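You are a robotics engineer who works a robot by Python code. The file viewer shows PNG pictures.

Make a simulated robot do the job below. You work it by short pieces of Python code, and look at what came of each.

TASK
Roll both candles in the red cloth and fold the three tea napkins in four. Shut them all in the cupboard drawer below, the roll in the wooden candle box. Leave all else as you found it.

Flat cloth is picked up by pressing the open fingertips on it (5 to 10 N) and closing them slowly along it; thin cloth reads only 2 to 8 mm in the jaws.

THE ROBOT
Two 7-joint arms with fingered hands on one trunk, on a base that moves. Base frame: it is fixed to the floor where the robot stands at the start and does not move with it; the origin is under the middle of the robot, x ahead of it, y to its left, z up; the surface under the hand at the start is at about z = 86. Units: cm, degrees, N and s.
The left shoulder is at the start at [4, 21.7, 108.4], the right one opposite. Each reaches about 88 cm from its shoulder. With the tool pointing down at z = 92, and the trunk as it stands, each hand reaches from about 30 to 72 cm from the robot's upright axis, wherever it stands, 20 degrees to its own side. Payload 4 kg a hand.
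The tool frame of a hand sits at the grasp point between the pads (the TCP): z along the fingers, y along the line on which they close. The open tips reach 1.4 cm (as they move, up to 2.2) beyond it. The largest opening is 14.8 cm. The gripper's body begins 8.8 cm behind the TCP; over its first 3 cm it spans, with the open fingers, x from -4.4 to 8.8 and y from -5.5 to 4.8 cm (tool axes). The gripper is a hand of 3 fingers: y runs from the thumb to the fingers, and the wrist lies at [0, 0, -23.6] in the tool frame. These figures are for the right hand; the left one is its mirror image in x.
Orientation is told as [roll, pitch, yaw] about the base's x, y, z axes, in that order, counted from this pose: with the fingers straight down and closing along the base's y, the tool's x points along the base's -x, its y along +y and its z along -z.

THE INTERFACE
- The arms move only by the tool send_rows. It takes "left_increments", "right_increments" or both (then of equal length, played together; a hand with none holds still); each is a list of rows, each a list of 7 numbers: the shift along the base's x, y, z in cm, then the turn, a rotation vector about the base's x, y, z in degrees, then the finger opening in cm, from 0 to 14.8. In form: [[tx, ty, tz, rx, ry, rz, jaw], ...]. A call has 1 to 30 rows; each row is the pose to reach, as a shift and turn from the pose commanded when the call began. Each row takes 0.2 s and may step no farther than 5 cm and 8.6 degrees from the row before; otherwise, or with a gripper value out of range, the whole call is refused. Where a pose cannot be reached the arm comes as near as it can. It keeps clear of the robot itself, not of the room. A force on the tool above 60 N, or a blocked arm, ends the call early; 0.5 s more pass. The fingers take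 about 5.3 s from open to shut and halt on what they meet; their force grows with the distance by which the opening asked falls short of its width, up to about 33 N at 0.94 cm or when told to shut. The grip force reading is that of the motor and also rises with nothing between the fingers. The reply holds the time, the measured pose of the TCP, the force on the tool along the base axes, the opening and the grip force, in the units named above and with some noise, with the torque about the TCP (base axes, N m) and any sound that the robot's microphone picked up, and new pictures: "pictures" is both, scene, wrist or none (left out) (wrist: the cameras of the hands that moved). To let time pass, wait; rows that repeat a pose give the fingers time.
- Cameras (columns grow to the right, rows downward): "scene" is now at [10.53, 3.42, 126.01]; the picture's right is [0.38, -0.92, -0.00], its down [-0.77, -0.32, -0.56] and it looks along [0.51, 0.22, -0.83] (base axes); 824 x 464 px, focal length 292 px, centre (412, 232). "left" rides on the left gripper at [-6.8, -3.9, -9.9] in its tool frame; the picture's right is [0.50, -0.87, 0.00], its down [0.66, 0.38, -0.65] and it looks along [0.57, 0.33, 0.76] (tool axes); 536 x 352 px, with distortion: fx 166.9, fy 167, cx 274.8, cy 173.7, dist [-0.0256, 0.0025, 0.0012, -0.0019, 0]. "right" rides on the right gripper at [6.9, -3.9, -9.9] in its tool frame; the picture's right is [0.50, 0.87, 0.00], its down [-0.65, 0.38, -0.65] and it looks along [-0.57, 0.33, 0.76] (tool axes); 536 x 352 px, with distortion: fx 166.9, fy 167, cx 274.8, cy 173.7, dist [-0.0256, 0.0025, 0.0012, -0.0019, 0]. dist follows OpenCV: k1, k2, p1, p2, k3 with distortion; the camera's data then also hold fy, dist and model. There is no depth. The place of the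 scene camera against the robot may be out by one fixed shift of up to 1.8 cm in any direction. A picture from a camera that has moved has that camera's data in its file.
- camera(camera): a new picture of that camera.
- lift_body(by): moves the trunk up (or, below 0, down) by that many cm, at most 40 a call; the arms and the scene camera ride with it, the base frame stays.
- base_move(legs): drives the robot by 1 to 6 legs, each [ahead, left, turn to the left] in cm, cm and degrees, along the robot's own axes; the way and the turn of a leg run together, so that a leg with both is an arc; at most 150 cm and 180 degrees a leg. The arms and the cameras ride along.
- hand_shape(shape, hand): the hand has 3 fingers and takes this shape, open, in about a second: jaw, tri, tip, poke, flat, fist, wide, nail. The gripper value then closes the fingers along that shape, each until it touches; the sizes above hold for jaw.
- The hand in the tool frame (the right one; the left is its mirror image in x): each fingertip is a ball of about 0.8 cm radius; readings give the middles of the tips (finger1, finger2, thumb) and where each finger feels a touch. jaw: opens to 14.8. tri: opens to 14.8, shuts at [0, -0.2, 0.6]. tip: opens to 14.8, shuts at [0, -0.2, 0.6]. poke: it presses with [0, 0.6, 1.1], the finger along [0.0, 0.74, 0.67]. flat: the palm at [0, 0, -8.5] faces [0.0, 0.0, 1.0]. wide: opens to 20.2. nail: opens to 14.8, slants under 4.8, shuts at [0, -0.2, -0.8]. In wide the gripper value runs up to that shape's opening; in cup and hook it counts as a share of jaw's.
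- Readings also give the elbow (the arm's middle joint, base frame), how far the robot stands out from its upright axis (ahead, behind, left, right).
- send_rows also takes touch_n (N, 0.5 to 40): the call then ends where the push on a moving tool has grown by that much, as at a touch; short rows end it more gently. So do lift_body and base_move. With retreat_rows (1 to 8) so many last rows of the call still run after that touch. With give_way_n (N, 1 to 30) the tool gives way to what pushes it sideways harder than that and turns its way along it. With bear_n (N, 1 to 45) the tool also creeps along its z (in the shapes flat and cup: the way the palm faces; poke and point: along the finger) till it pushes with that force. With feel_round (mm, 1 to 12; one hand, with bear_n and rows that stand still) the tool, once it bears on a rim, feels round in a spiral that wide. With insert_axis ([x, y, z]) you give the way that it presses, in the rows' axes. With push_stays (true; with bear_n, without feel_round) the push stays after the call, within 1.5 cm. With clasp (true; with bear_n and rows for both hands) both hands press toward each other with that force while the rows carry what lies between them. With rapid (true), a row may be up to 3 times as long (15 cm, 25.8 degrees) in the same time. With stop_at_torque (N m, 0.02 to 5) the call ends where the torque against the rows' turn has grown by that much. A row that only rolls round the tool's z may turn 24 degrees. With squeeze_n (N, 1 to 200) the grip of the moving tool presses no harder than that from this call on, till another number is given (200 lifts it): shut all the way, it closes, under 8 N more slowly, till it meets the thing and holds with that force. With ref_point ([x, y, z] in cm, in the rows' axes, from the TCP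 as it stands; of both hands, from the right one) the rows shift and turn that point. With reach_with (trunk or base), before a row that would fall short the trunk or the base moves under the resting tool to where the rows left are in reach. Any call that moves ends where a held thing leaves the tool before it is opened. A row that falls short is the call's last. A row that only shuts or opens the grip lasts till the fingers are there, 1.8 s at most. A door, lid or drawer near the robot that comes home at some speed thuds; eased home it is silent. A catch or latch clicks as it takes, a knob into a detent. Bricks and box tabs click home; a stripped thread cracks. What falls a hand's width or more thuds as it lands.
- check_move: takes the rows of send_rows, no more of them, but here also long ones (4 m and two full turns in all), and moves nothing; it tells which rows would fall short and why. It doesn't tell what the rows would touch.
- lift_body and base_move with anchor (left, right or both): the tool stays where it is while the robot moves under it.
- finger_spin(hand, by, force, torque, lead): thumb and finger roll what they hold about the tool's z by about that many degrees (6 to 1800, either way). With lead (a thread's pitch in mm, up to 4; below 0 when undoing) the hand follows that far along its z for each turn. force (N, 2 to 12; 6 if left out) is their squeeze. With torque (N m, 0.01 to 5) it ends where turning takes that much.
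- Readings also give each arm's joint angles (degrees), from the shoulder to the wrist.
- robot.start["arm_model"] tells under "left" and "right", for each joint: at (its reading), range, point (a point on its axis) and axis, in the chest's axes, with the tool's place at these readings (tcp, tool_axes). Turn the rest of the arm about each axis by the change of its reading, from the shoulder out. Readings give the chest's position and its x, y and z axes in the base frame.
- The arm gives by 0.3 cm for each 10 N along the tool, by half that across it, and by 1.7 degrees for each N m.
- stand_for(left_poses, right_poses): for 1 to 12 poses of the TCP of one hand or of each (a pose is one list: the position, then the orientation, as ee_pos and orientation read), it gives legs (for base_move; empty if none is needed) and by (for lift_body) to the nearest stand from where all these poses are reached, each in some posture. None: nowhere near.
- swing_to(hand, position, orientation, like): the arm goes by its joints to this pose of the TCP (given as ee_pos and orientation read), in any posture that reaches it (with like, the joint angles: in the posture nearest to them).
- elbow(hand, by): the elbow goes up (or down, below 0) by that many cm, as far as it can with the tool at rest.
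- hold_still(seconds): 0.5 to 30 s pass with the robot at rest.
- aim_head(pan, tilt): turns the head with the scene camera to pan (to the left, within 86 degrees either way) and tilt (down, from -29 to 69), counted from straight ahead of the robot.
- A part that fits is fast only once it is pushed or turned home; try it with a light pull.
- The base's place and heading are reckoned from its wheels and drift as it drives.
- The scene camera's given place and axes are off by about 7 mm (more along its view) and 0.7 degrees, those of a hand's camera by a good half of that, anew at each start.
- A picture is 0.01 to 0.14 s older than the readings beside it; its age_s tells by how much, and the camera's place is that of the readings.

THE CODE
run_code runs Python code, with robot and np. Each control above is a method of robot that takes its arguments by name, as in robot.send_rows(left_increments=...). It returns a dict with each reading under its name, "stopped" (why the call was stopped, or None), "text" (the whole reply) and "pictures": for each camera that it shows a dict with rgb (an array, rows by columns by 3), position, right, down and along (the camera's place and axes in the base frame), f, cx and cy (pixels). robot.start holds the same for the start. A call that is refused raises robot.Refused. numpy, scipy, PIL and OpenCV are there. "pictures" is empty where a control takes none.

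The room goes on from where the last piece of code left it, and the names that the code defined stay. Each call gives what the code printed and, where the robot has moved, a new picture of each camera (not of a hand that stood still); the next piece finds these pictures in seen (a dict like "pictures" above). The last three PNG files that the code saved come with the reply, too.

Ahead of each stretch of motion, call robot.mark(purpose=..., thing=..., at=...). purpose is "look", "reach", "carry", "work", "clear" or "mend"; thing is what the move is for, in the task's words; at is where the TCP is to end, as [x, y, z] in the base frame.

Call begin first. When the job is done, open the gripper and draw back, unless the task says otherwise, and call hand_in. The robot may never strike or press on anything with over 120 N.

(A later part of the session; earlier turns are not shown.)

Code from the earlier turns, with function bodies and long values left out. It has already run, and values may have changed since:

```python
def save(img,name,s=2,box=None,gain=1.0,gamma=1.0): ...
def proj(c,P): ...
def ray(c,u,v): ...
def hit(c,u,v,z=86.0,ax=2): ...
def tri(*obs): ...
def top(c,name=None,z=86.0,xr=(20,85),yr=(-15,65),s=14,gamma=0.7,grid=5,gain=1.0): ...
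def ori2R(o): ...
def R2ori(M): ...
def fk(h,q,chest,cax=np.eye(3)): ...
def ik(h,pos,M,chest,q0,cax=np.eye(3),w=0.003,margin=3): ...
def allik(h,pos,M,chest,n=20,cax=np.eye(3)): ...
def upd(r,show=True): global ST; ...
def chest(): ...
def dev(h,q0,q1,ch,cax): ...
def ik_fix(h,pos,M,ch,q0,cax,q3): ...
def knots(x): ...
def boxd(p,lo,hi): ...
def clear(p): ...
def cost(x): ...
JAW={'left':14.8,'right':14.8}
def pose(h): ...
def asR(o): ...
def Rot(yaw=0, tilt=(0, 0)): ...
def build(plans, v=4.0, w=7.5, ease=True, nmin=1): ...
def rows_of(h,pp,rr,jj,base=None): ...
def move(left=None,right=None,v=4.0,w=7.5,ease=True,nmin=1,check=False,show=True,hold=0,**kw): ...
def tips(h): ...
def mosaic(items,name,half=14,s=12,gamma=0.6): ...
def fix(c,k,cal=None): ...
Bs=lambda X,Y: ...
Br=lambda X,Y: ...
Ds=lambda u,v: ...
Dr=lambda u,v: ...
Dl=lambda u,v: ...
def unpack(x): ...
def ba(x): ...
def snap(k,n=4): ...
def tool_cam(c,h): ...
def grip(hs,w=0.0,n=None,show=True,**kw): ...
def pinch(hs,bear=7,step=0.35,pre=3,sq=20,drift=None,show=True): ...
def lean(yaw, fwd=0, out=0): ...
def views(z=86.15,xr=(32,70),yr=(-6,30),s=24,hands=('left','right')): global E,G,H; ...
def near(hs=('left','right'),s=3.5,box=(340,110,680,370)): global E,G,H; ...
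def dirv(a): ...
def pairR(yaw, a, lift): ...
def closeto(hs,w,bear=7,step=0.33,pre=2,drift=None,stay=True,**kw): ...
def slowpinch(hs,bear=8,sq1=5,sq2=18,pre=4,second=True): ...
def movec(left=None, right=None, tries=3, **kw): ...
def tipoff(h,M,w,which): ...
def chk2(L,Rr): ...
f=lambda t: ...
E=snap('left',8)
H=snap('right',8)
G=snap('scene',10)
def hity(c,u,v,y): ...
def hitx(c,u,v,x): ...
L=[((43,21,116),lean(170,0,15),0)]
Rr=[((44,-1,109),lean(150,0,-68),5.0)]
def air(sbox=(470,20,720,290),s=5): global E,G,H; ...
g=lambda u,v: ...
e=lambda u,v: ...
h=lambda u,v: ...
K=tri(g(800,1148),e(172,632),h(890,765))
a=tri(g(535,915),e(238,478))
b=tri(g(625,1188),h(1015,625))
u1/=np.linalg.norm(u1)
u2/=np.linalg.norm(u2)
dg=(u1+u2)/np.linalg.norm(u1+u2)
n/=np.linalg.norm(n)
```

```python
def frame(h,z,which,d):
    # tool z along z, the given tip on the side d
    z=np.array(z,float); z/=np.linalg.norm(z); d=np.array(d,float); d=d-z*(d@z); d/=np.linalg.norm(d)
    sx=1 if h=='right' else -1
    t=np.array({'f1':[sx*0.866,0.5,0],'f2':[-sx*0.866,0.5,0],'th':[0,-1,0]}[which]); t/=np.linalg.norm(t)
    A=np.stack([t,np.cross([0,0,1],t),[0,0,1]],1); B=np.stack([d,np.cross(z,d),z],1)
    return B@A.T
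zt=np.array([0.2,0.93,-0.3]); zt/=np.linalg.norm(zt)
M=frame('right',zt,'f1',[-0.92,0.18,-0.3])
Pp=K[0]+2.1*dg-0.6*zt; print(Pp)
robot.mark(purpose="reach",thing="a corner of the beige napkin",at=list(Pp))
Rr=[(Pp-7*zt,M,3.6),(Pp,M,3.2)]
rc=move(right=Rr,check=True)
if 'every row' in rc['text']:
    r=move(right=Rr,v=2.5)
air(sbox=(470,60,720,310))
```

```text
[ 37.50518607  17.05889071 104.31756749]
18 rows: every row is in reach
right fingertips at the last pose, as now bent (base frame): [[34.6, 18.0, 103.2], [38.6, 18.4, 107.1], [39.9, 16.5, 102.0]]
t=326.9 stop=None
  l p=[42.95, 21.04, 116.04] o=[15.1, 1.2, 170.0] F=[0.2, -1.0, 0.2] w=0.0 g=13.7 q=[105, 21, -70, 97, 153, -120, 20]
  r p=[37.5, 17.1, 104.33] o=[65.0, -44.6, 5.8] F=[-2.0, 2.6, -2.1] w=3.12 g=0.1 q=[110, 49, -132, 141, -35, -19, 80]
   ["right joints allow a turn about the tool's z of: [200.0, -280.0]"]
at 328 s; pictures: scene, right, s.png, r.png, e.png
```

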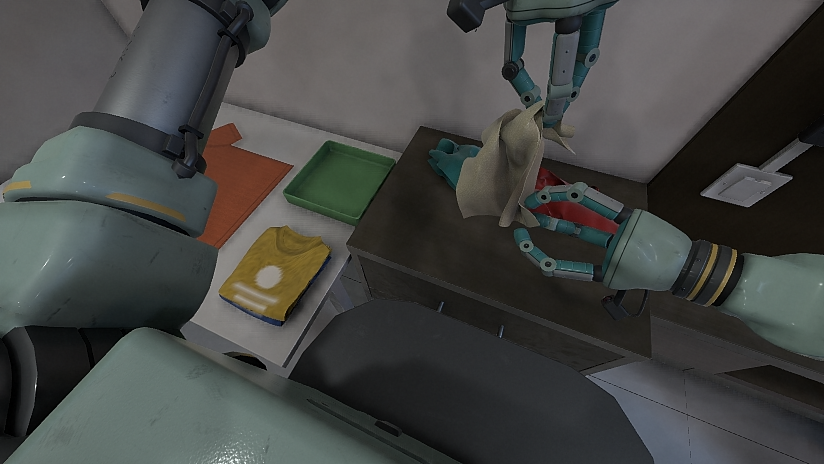

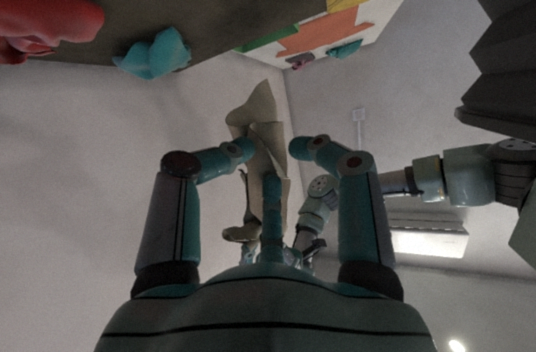

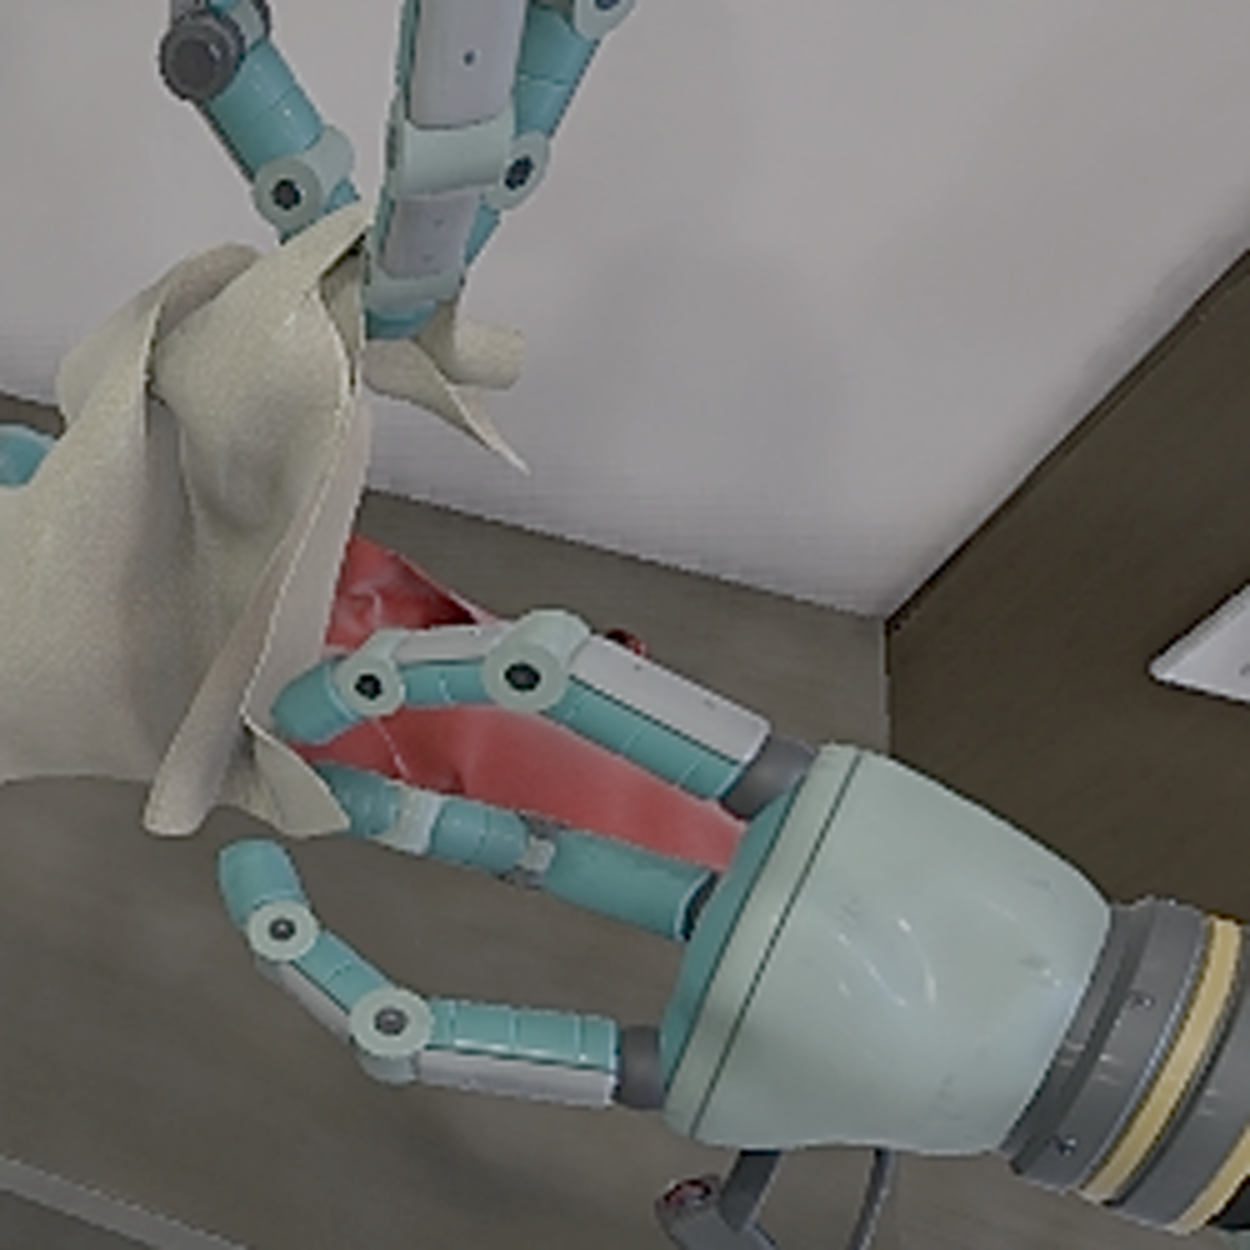

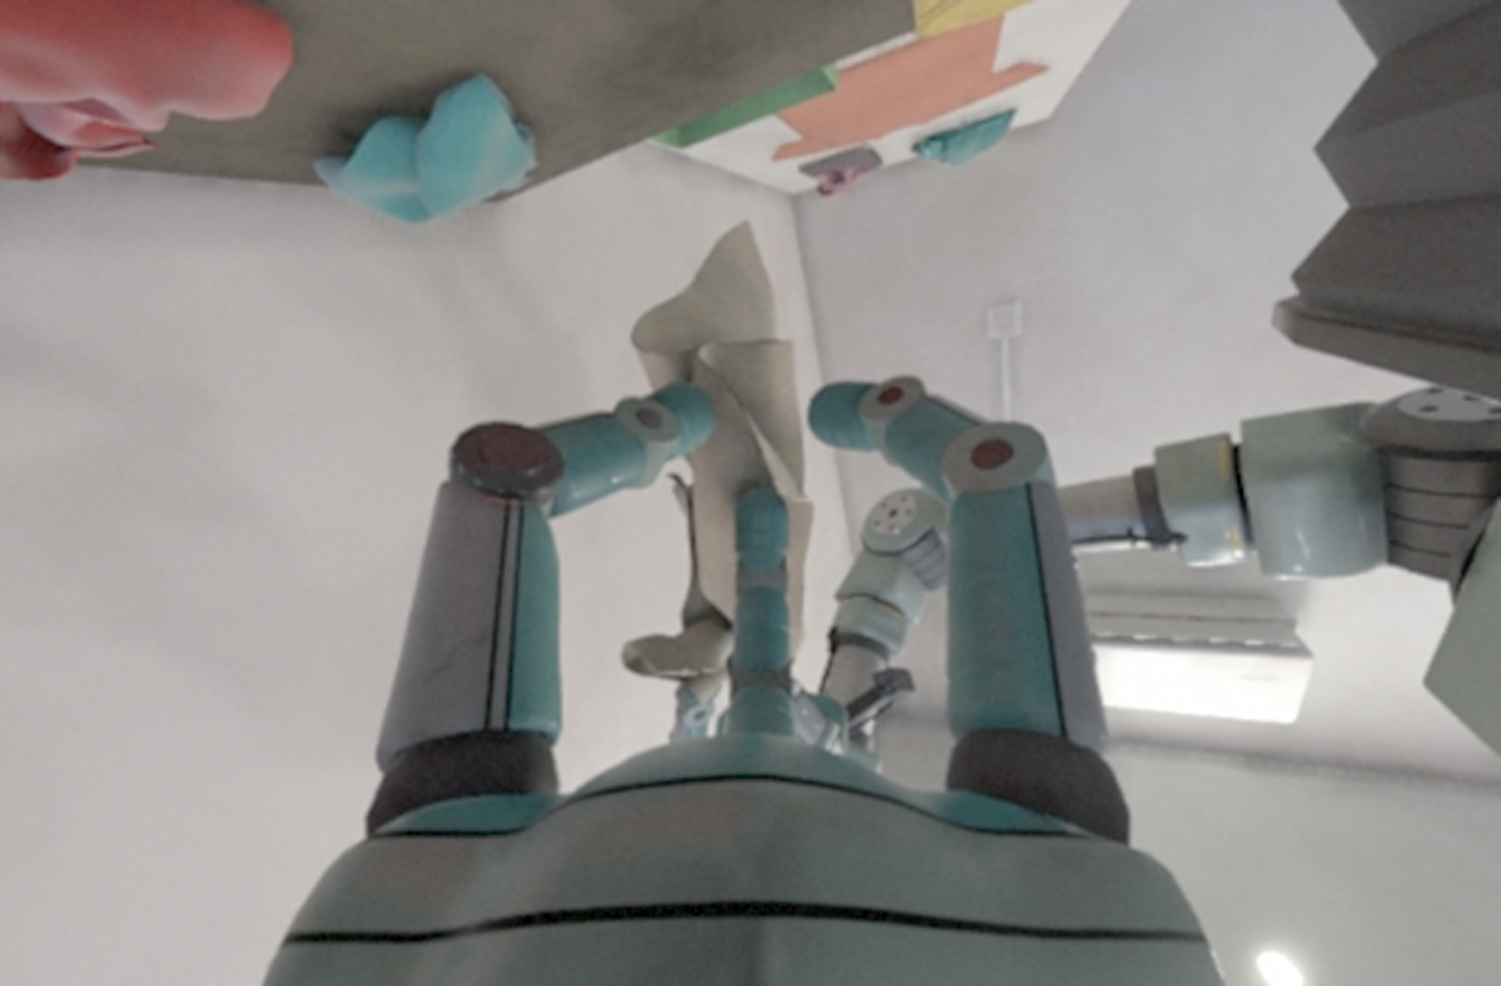

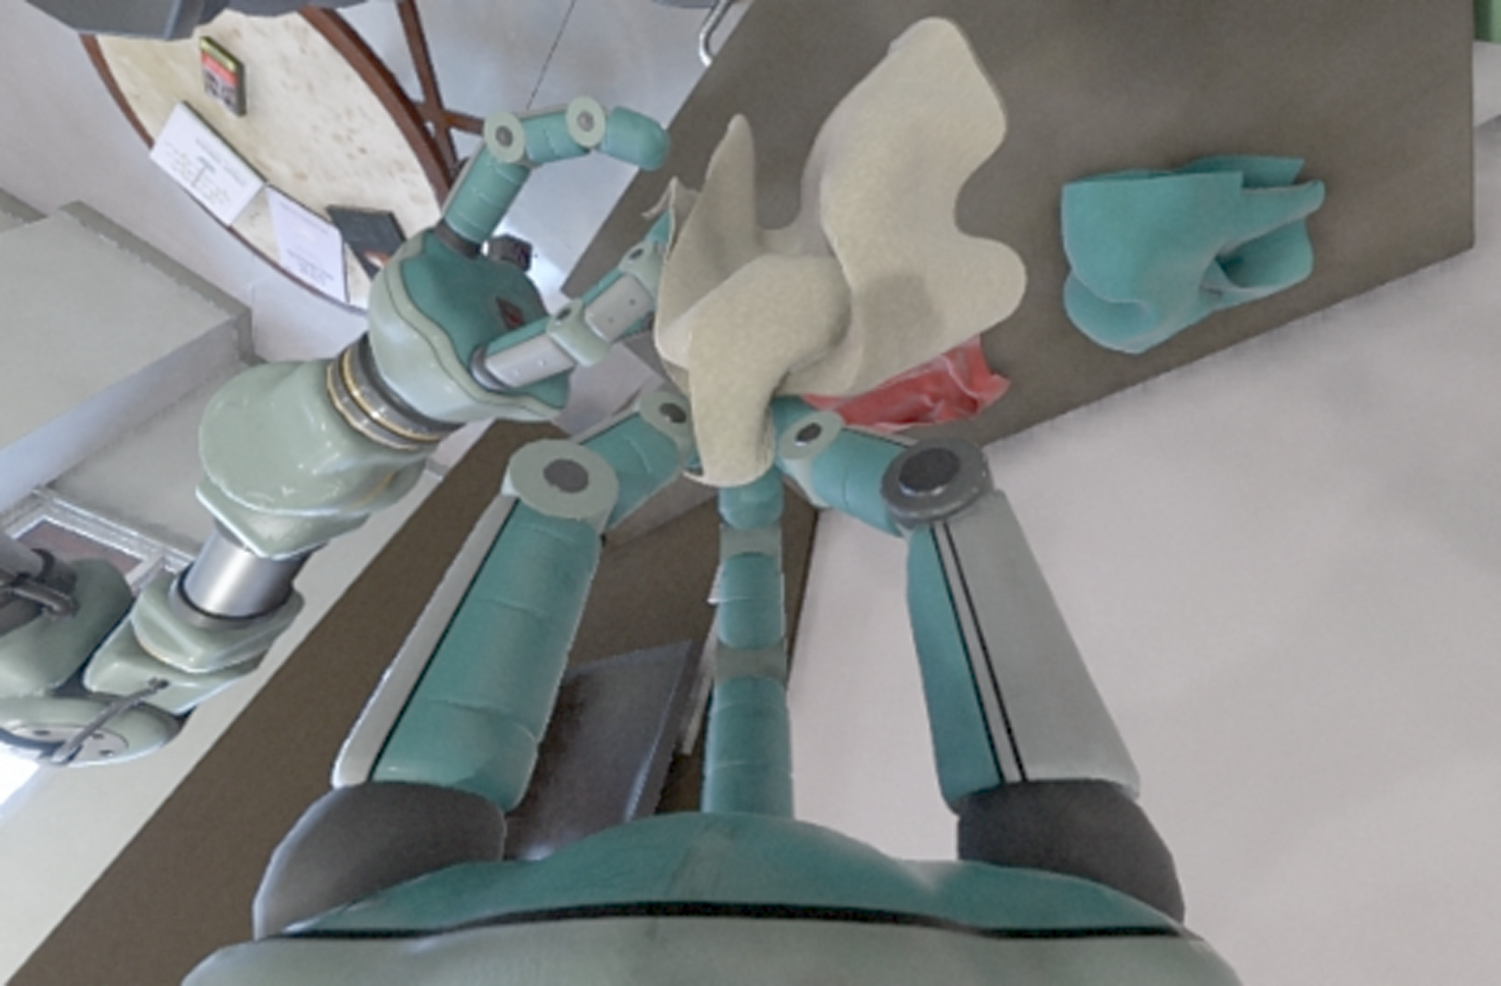

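```python
g=lambda u,v:(G,u/5+470,v/5+60)
e=lambda u,v:(E,u/2.8,v/2.8)
Kn=tri(g(347,825),e(643,215)); print(f(Kn))
p,M=pose('right'); print('corner in tool frame',((Kn[0]-p)@M).round(2), tips('right'), (proj(H,Kn[0])*2.8).round())
```

```text
(array([ 36.7,  16.5, 104.6]), array([0.05, 0.05]))
corner in tool frame [ 0.44  0.5  -0.79] [[ 35.37  17.97 103.48]
 [ 38.3   18.33 106.33]
 [ 39.27  16.86 102.63]] [787. 486.]
at 328 s; pictures: none, as the robot has not moved
```

```python
d=M@np.array([0.3,0.3,0.6])
r=robot.send_rows(right_increments=[list(d*0.5)+[0,0,0,2.6],list(d)+[0,0,0,1.9],list(d)+[0,0,0,0]]+[list(d)+[0,0,0,0]]*2,squeeze_n=16); JAW['right']=0; upd(r); print(r['right_fingertips'],r.get('right_touch'))
air(sbox=(470,60,720,310))
```

```text
t=330.6 stop=None
  l p=[42.99, 21.01, 116.0] o=[15.1, 1.2, 170.0] F=[0.6, -0.8, -0.1] w=0.0 g=14.4 q=[105, 21, -70, 97, 153, -120, 20]
  r p=[37.25, 17.7, 104.14] o=[65.0, -44.6, 5.8] F=[-1.7, 2.6, -2.4] w=0.0 g=15.6 q=[110, 48, -132, 142, -33, -22, 80]
[[0.77, 0.42, 0.83], [-0.58, 0.25, 0.78], [-0.1, -0.67, 0.73]] None
at 331 s; pictures: scene, right, s.png, r.png, e.png
```

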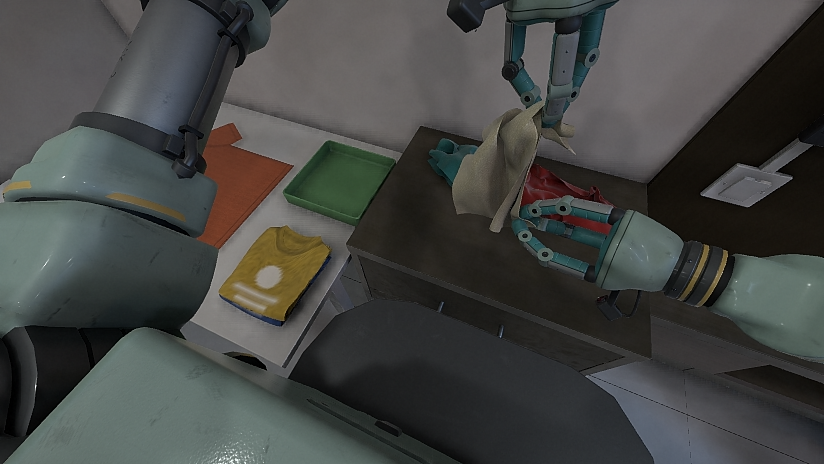

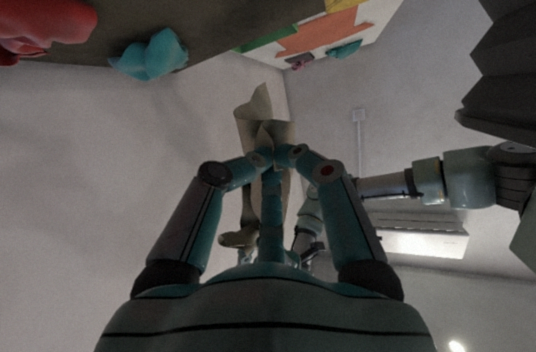

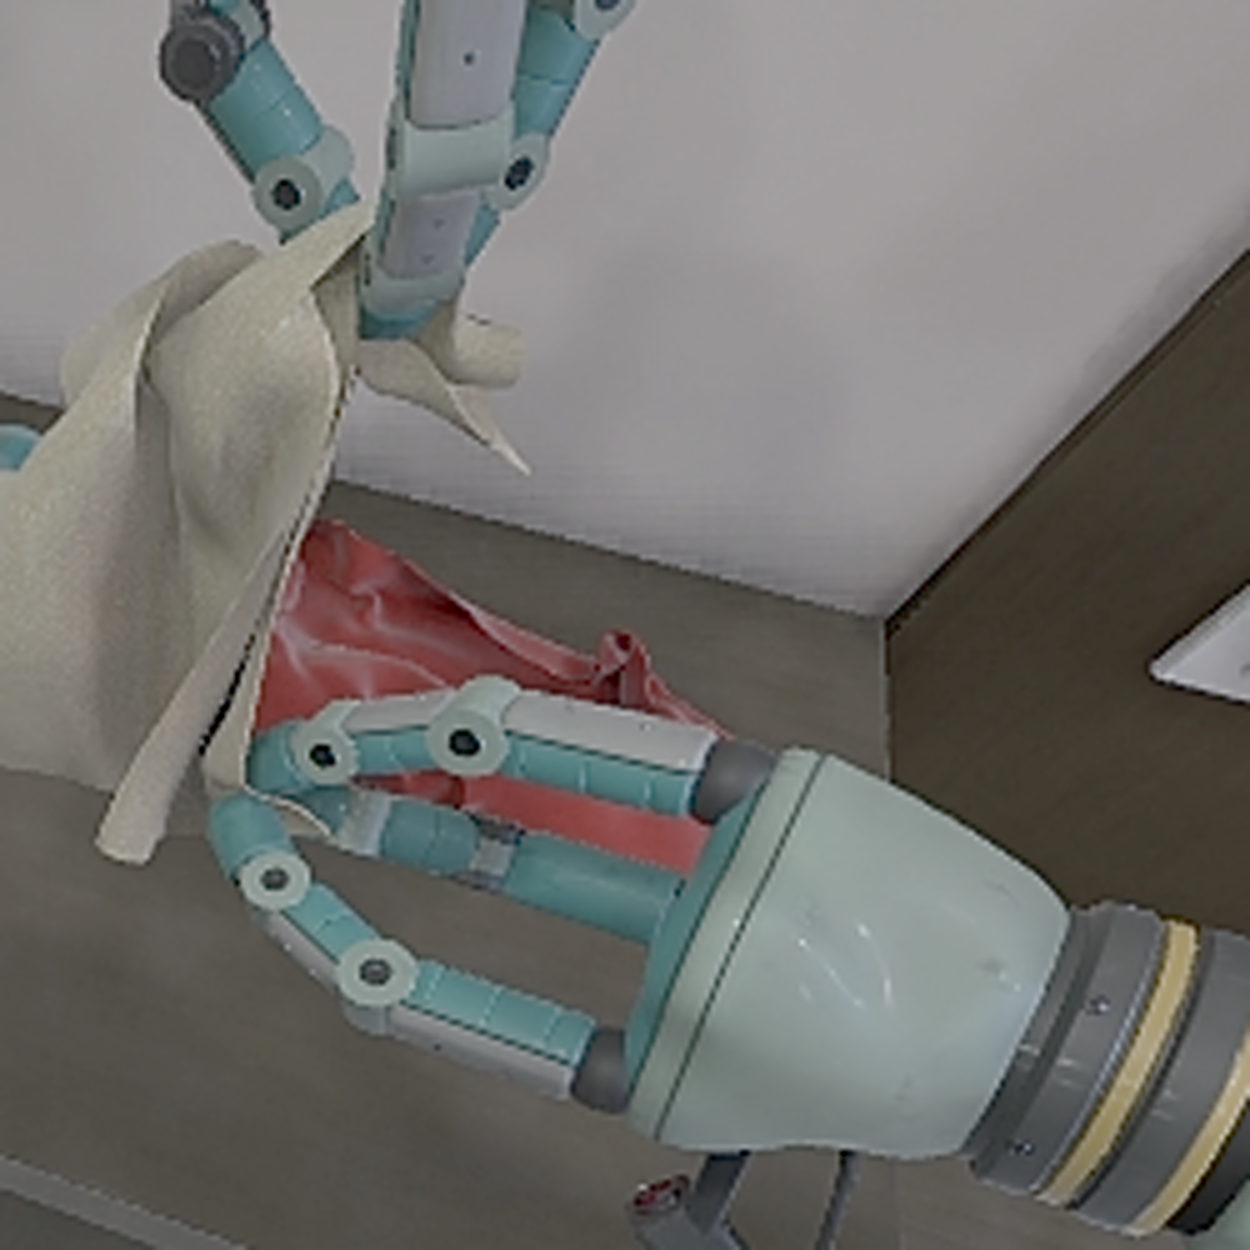

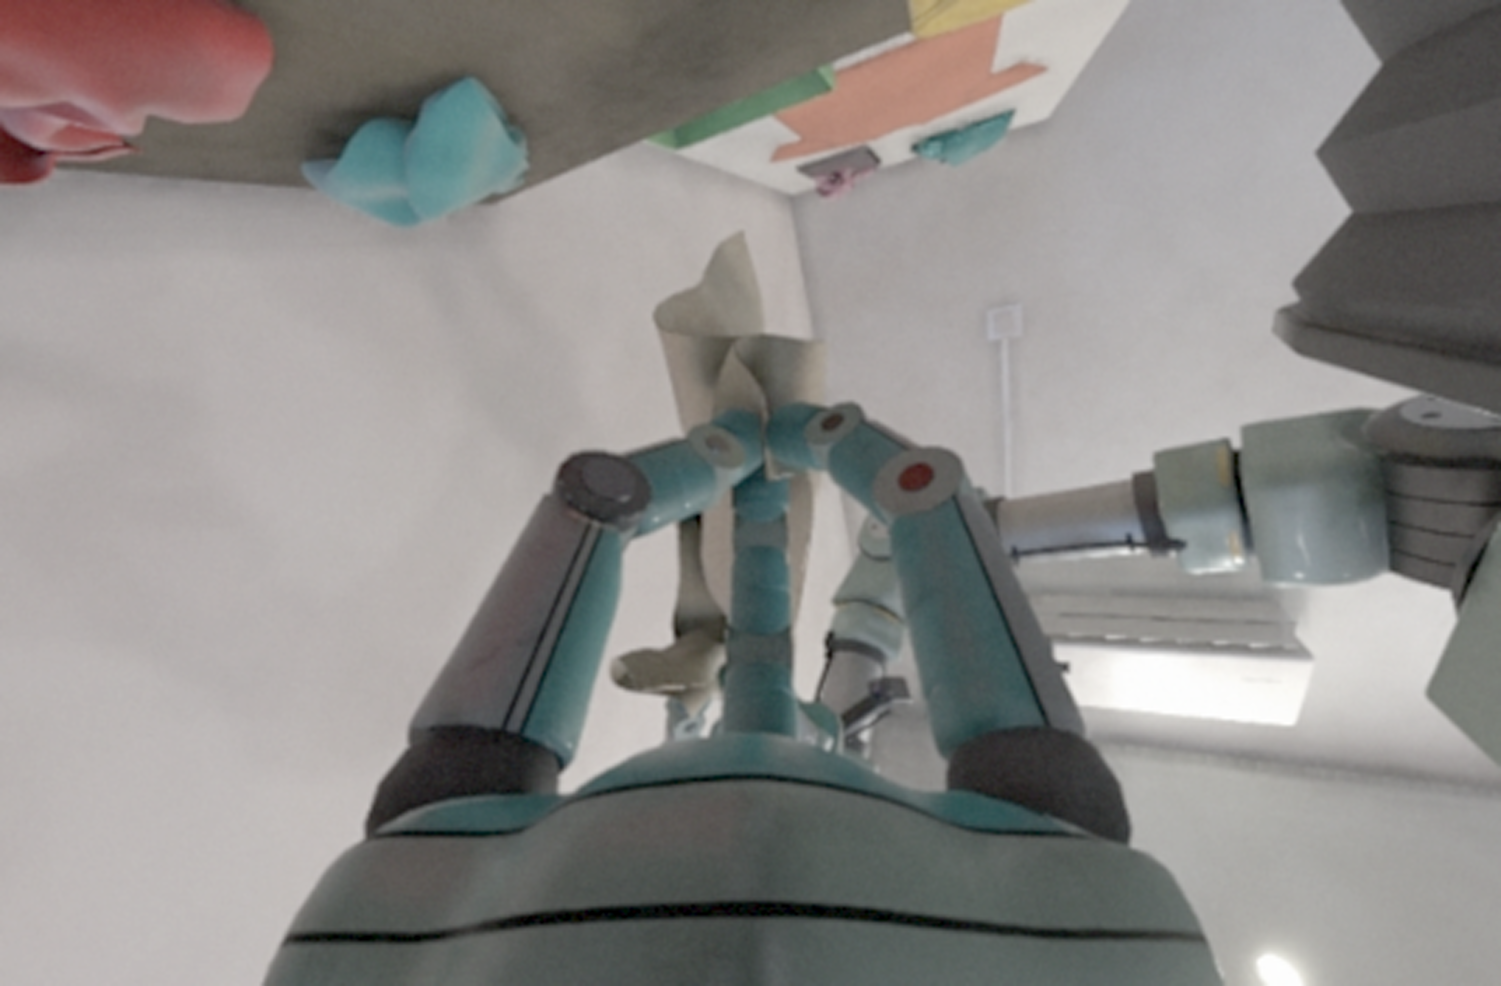

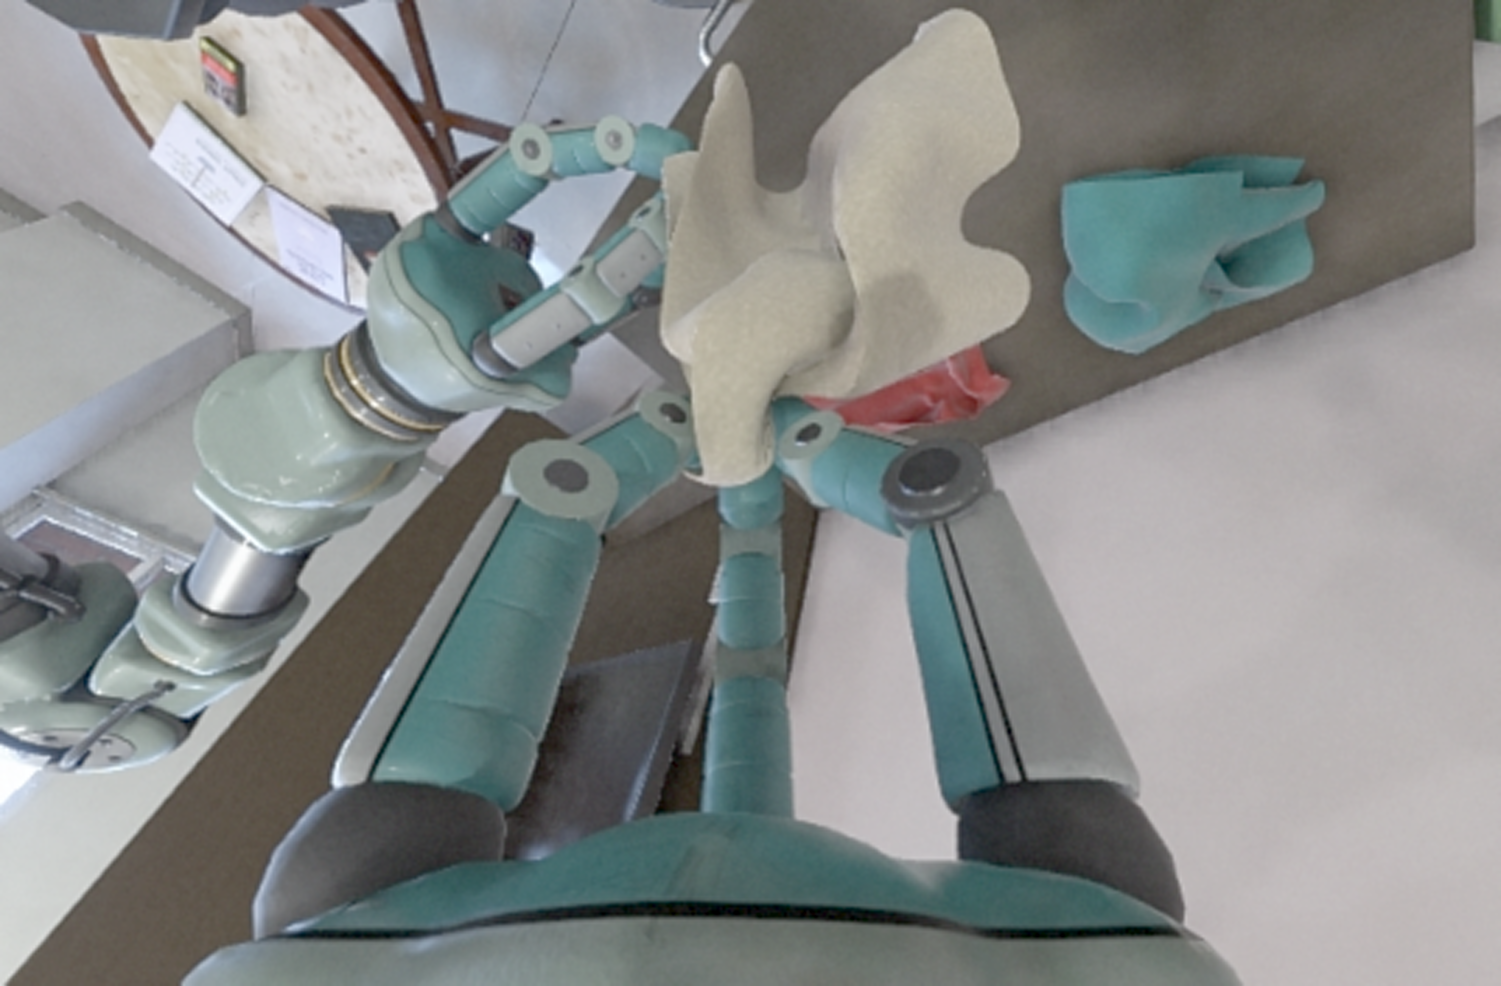

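```python
robot.mark(purpose="carry",thing="beige napkin: hang it from one corner",at=[42,11,120])
L=[((43,22.3,114.5),lean(190,0,28),0),((43,22,112),lean(212,0,42),0)]
Rr=[((39.5,13,110),lean(35,4,-58),0),((42,11,118),lean(30,0,-40),0)]
L2=[((43,25,111),lean(235,0,52),4.0),((43,35,108),lean(270,0,68),3.6)]
Rr2=[((42,11,119),lean(30,0,-38),0),((42,11,121),lean(30,0,-35),0)]
rc=move(left=L+L2,right=Rr+Rr2,check=True)
```

```text
20 rows: every row is in reach
left fingertips at the last pose, as now bent (base frame): [[43.5, 33.9, 108.4], [43.4, 34.6, 107.1], [42.0, 34.4, 107.8]]
right fingertips at the last pose, as now bent (base frame): [[41.1, 11.5, 120.3], [42.4, 11.9, 120.6], [42.3, 11.0, 120.1]]
at 331 s; pictures: scene
```

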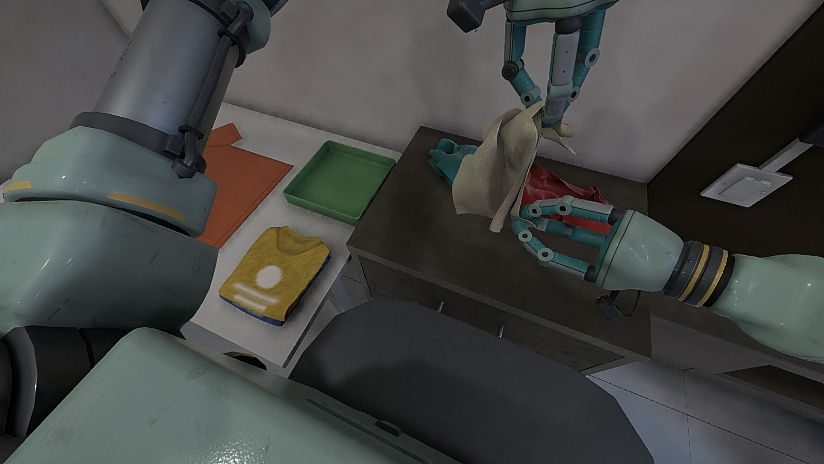

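```python
L=[((43,22.0,114.5),lean(175,0,26),0),((43,21.5,112),lean(185,0,40),0)]
Rr=[((39.5,13,110),lean(35,4,-58),0),((42,11.3,117.5),lean(30,0,-42),0)]
L2=[((43,26,111.5),lean(215,0,50),4.0),((43,35,108),lean(270,0,68),3.6)]
rc=move(left=L+L2,right=Rr+Rr2,check=True)
if 'every row' in rc['text']:
    r=movec(left=L,right=Rr,v=3)
    r=grip('left',4.0,n=1)
    r=movec(left=L2,right=Rr2,v=3.5,hold=4)
air(sbox=(440,20,700,310),s=4)
```

```text
21 rows: every row is in reach
left fingertips at the last pose, as now bent (base frame): [[43.5, 33.9, 108.4], [43.4, 34.6, 107.1], [42.0, 34.4, 107.8]]
right fingertips at the last pose, as now bent (base frame): [[41.1, 11.5, 120.3], [42.4, 11.9, 120.6], [42.3, 11.0, 120.1]]
t=333.3 stop=None
  l p=[42.97, 21.61, 111.97] o=[39.4, -6.1, -177.0] F=[1.1, -1.1, 1.8] w=0.0 g=14.5 q=[84, 33, -57, 107, 140, -99, 19]
  r p=[42.0, 11.41, 117.47] o=[36.6, -22.7, 22.6] F=[-1.5, 1.4, -2.1] w=0.0 g=15.6 q=[145, 42, -131, 117, -39, 46, 91]
   ["left joints allow a turn about the tool's z of: [240.0, -200.0]", "right joints allow a turn about the tool's z of: [100.0, -280.0]"]
t=334.8 stop=None
  l p=[43.01, 21.52, 111.95] o=[39.4, -6.1, -177.0] F=[1.3, -1.1, 1.1] w=4.1 g=0.1 q=[84, 32, -57, 107, 140, -99, 19]
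  r p=[42.05, 11.33, 117.44] o=[36.7, -22.7, 22.6] F=[-1.4, 1.3, -1.8] w=0.0 g=16.3 q=[145, 42, -131, 117, -39, 47, 91]
t=339.8 stop=None
  l p=[42.98, 34.96, 108.09] o=[-11.4, -67.5, -82.3] F=[0.4, -0.4, 2.5] w=3.62 g=0.0 q=[67, 58, -58, 101, 163, -81, 53]
  r p=[41.99, 10.99, 121.04] o=[30.0, -18.9, 24.9] F=[-1.5, 0.4, -1.7] w=0.0 g=16.2 q=[147, 39, -125, 110, -47, 62, 94]
   ["left joints allow a turn about the tool's z of: [280.0, -120.0]", "right joints allow a turn about the tool's z of: [100.0, -280.0]"]
at 341 s; pictures: scene, right, left, s.png, r.png, e.png
```

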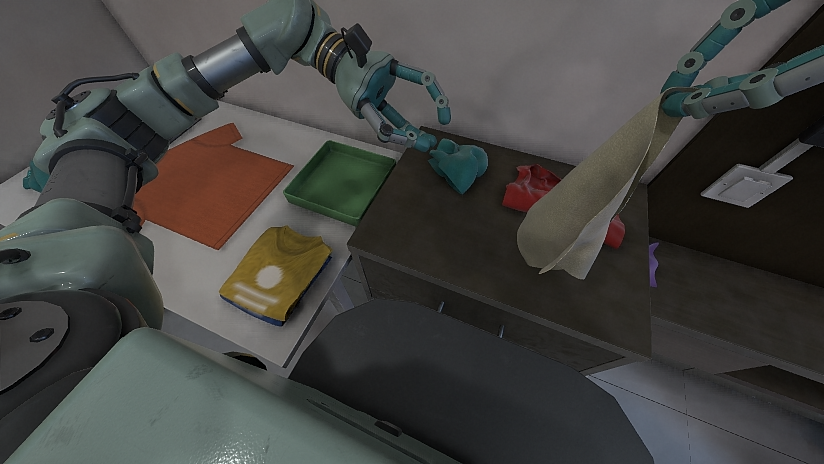

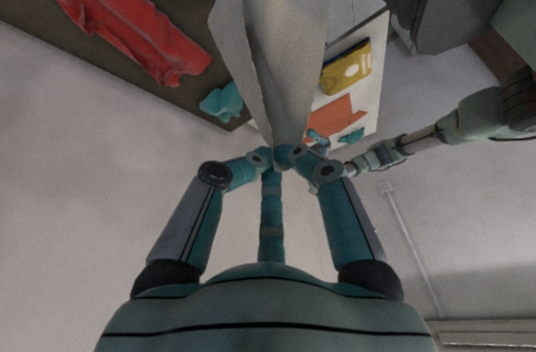

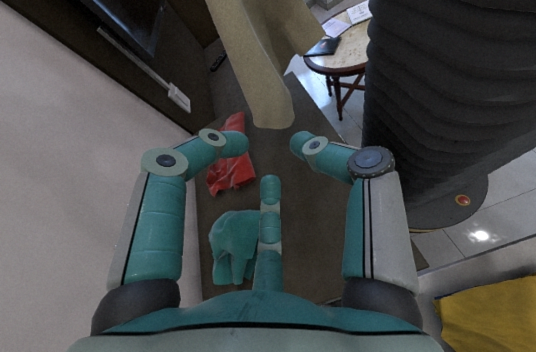

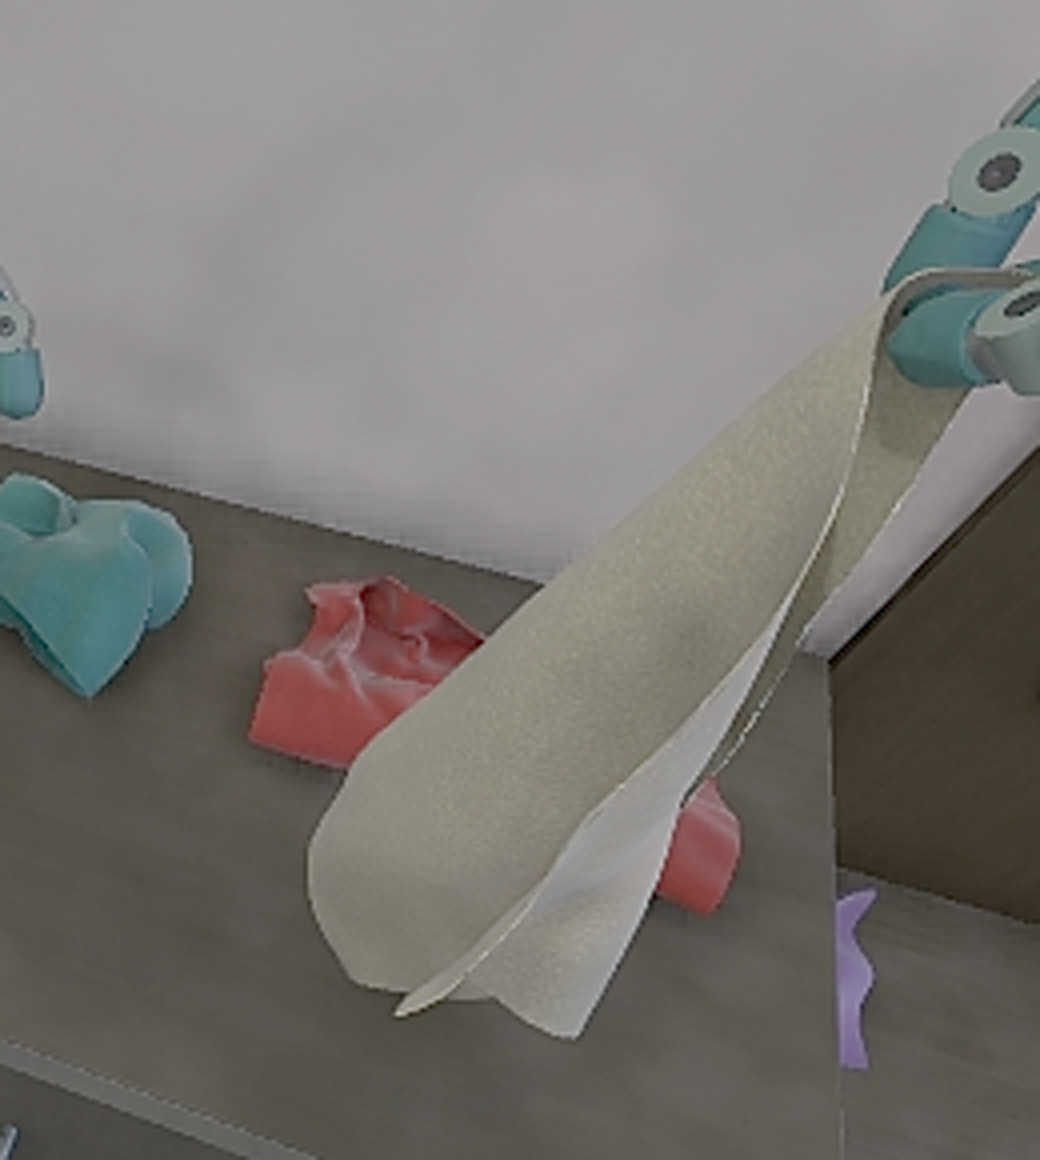

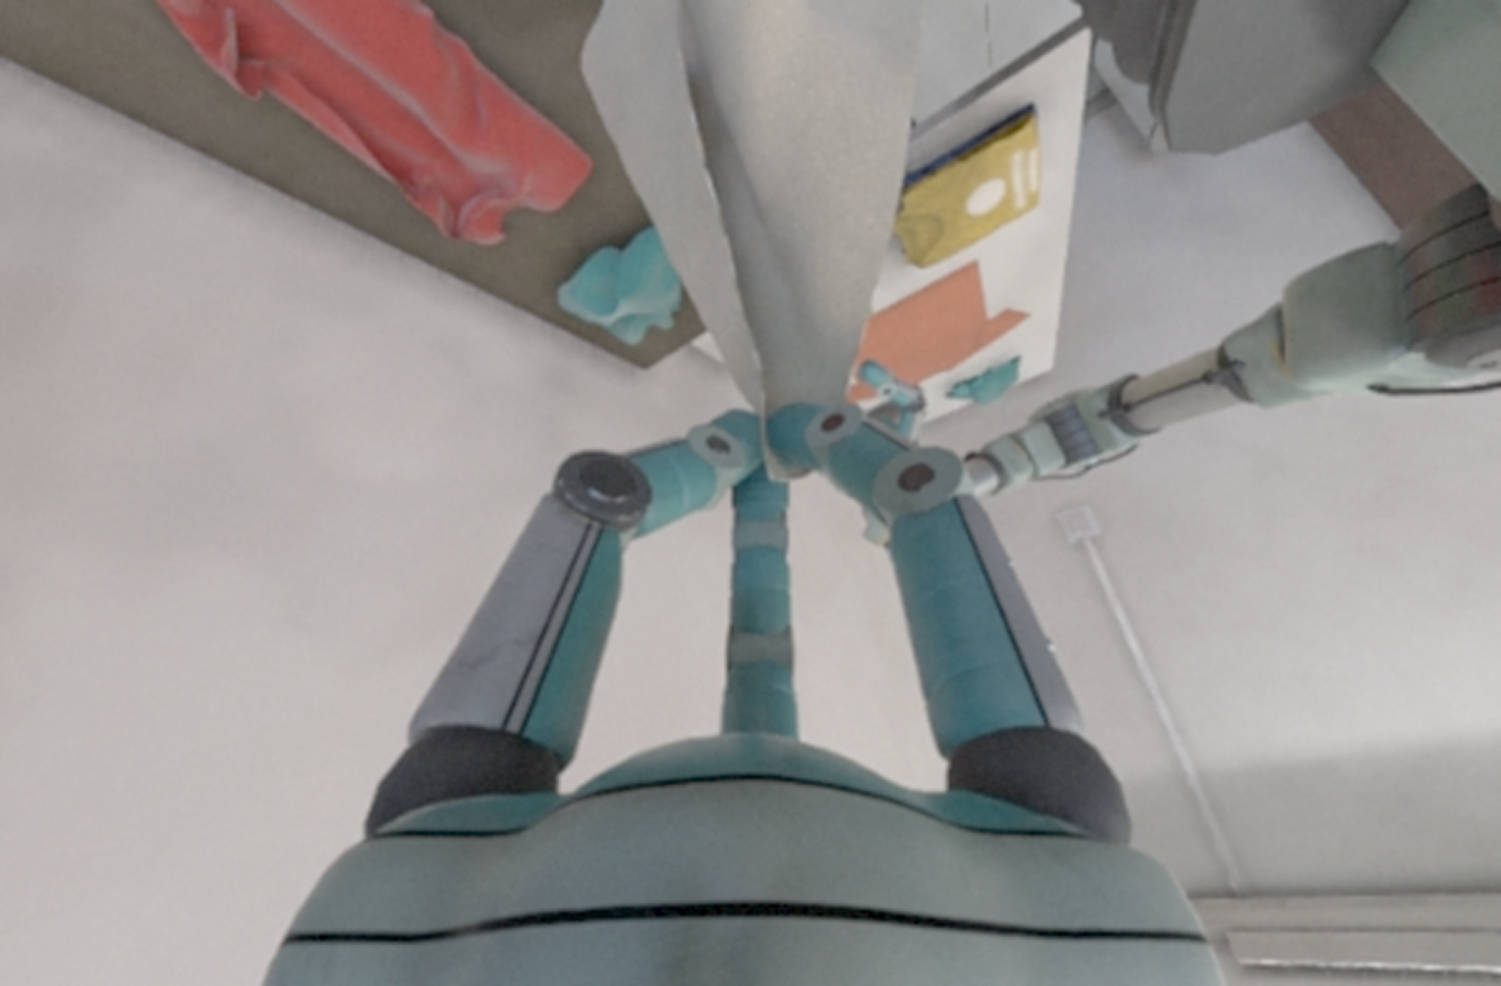

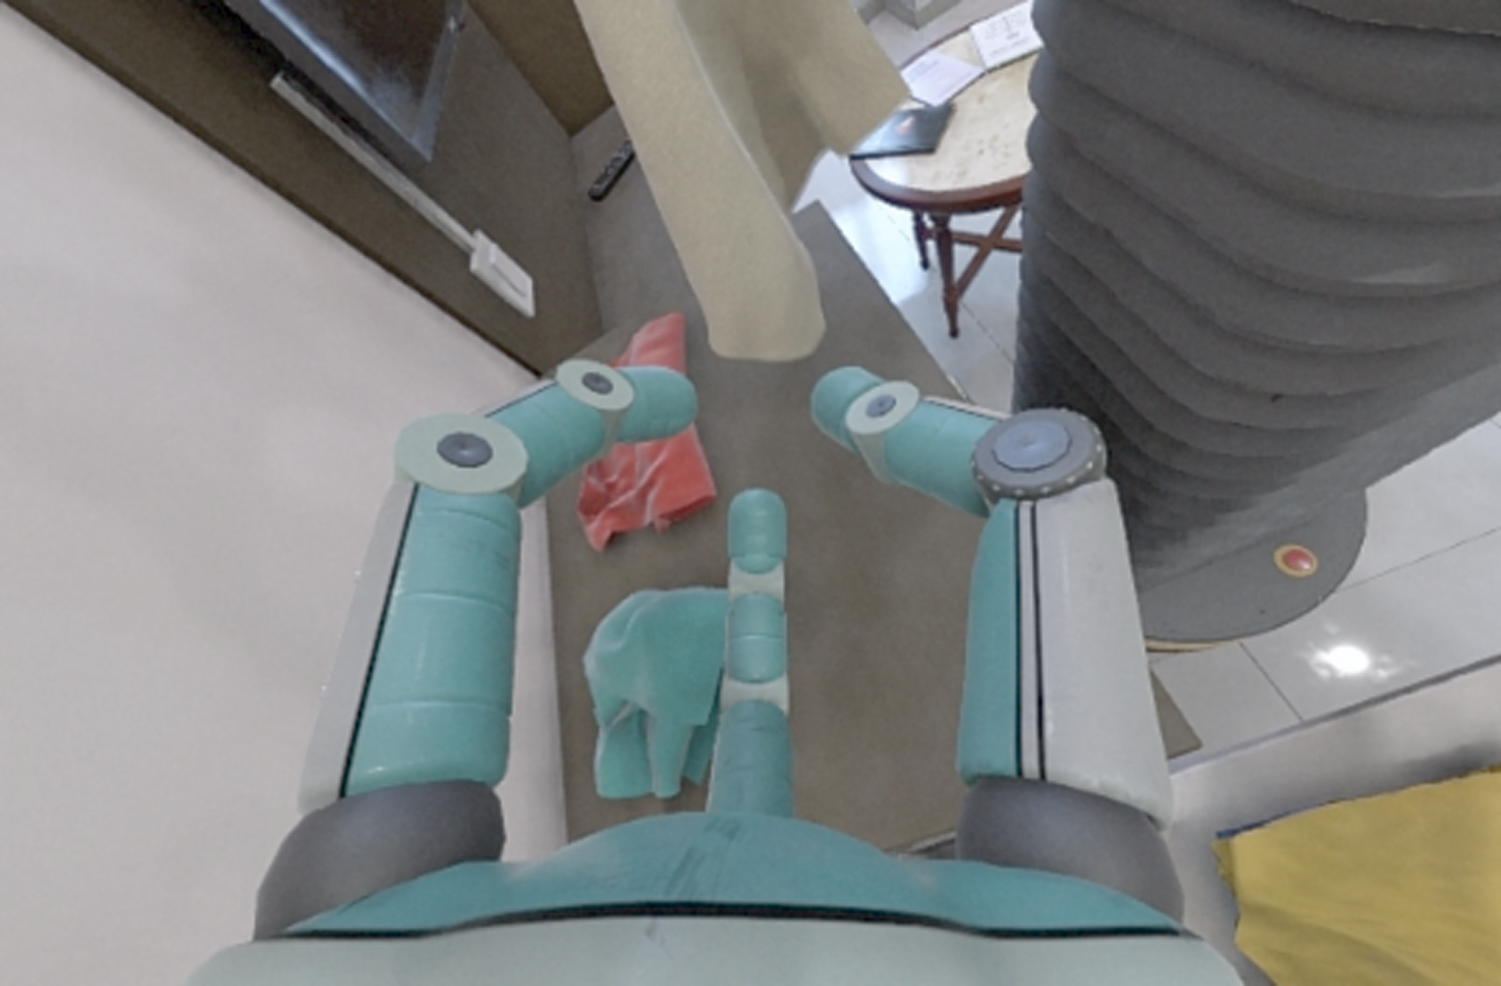

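```python
print(pose('left'), pose('right'), JAW)
air((380,60,700,400),3)
```

```text
(array([ 42.98,  34.96, 108.09]), array([[-0.05127429,  0.99589969, -0.07453018],
       [ 0.37923285, -0.0496222 , -0.92396974],
       [-0.92387953, -0.07564019, -0.37513354]])) (array([ 41.99,  10.99, 121.04]), array([[-0.85814106, -0.51153139,  0.04392673],
       [-0.39833582,  0.71733274,  0.57163127],
       [-0.32391742,  0.47304268, -0.81933395]])) {'left': 3.6, 'right': 0.0}
at 341 s; pictures: s.png, r.png, e.png
```

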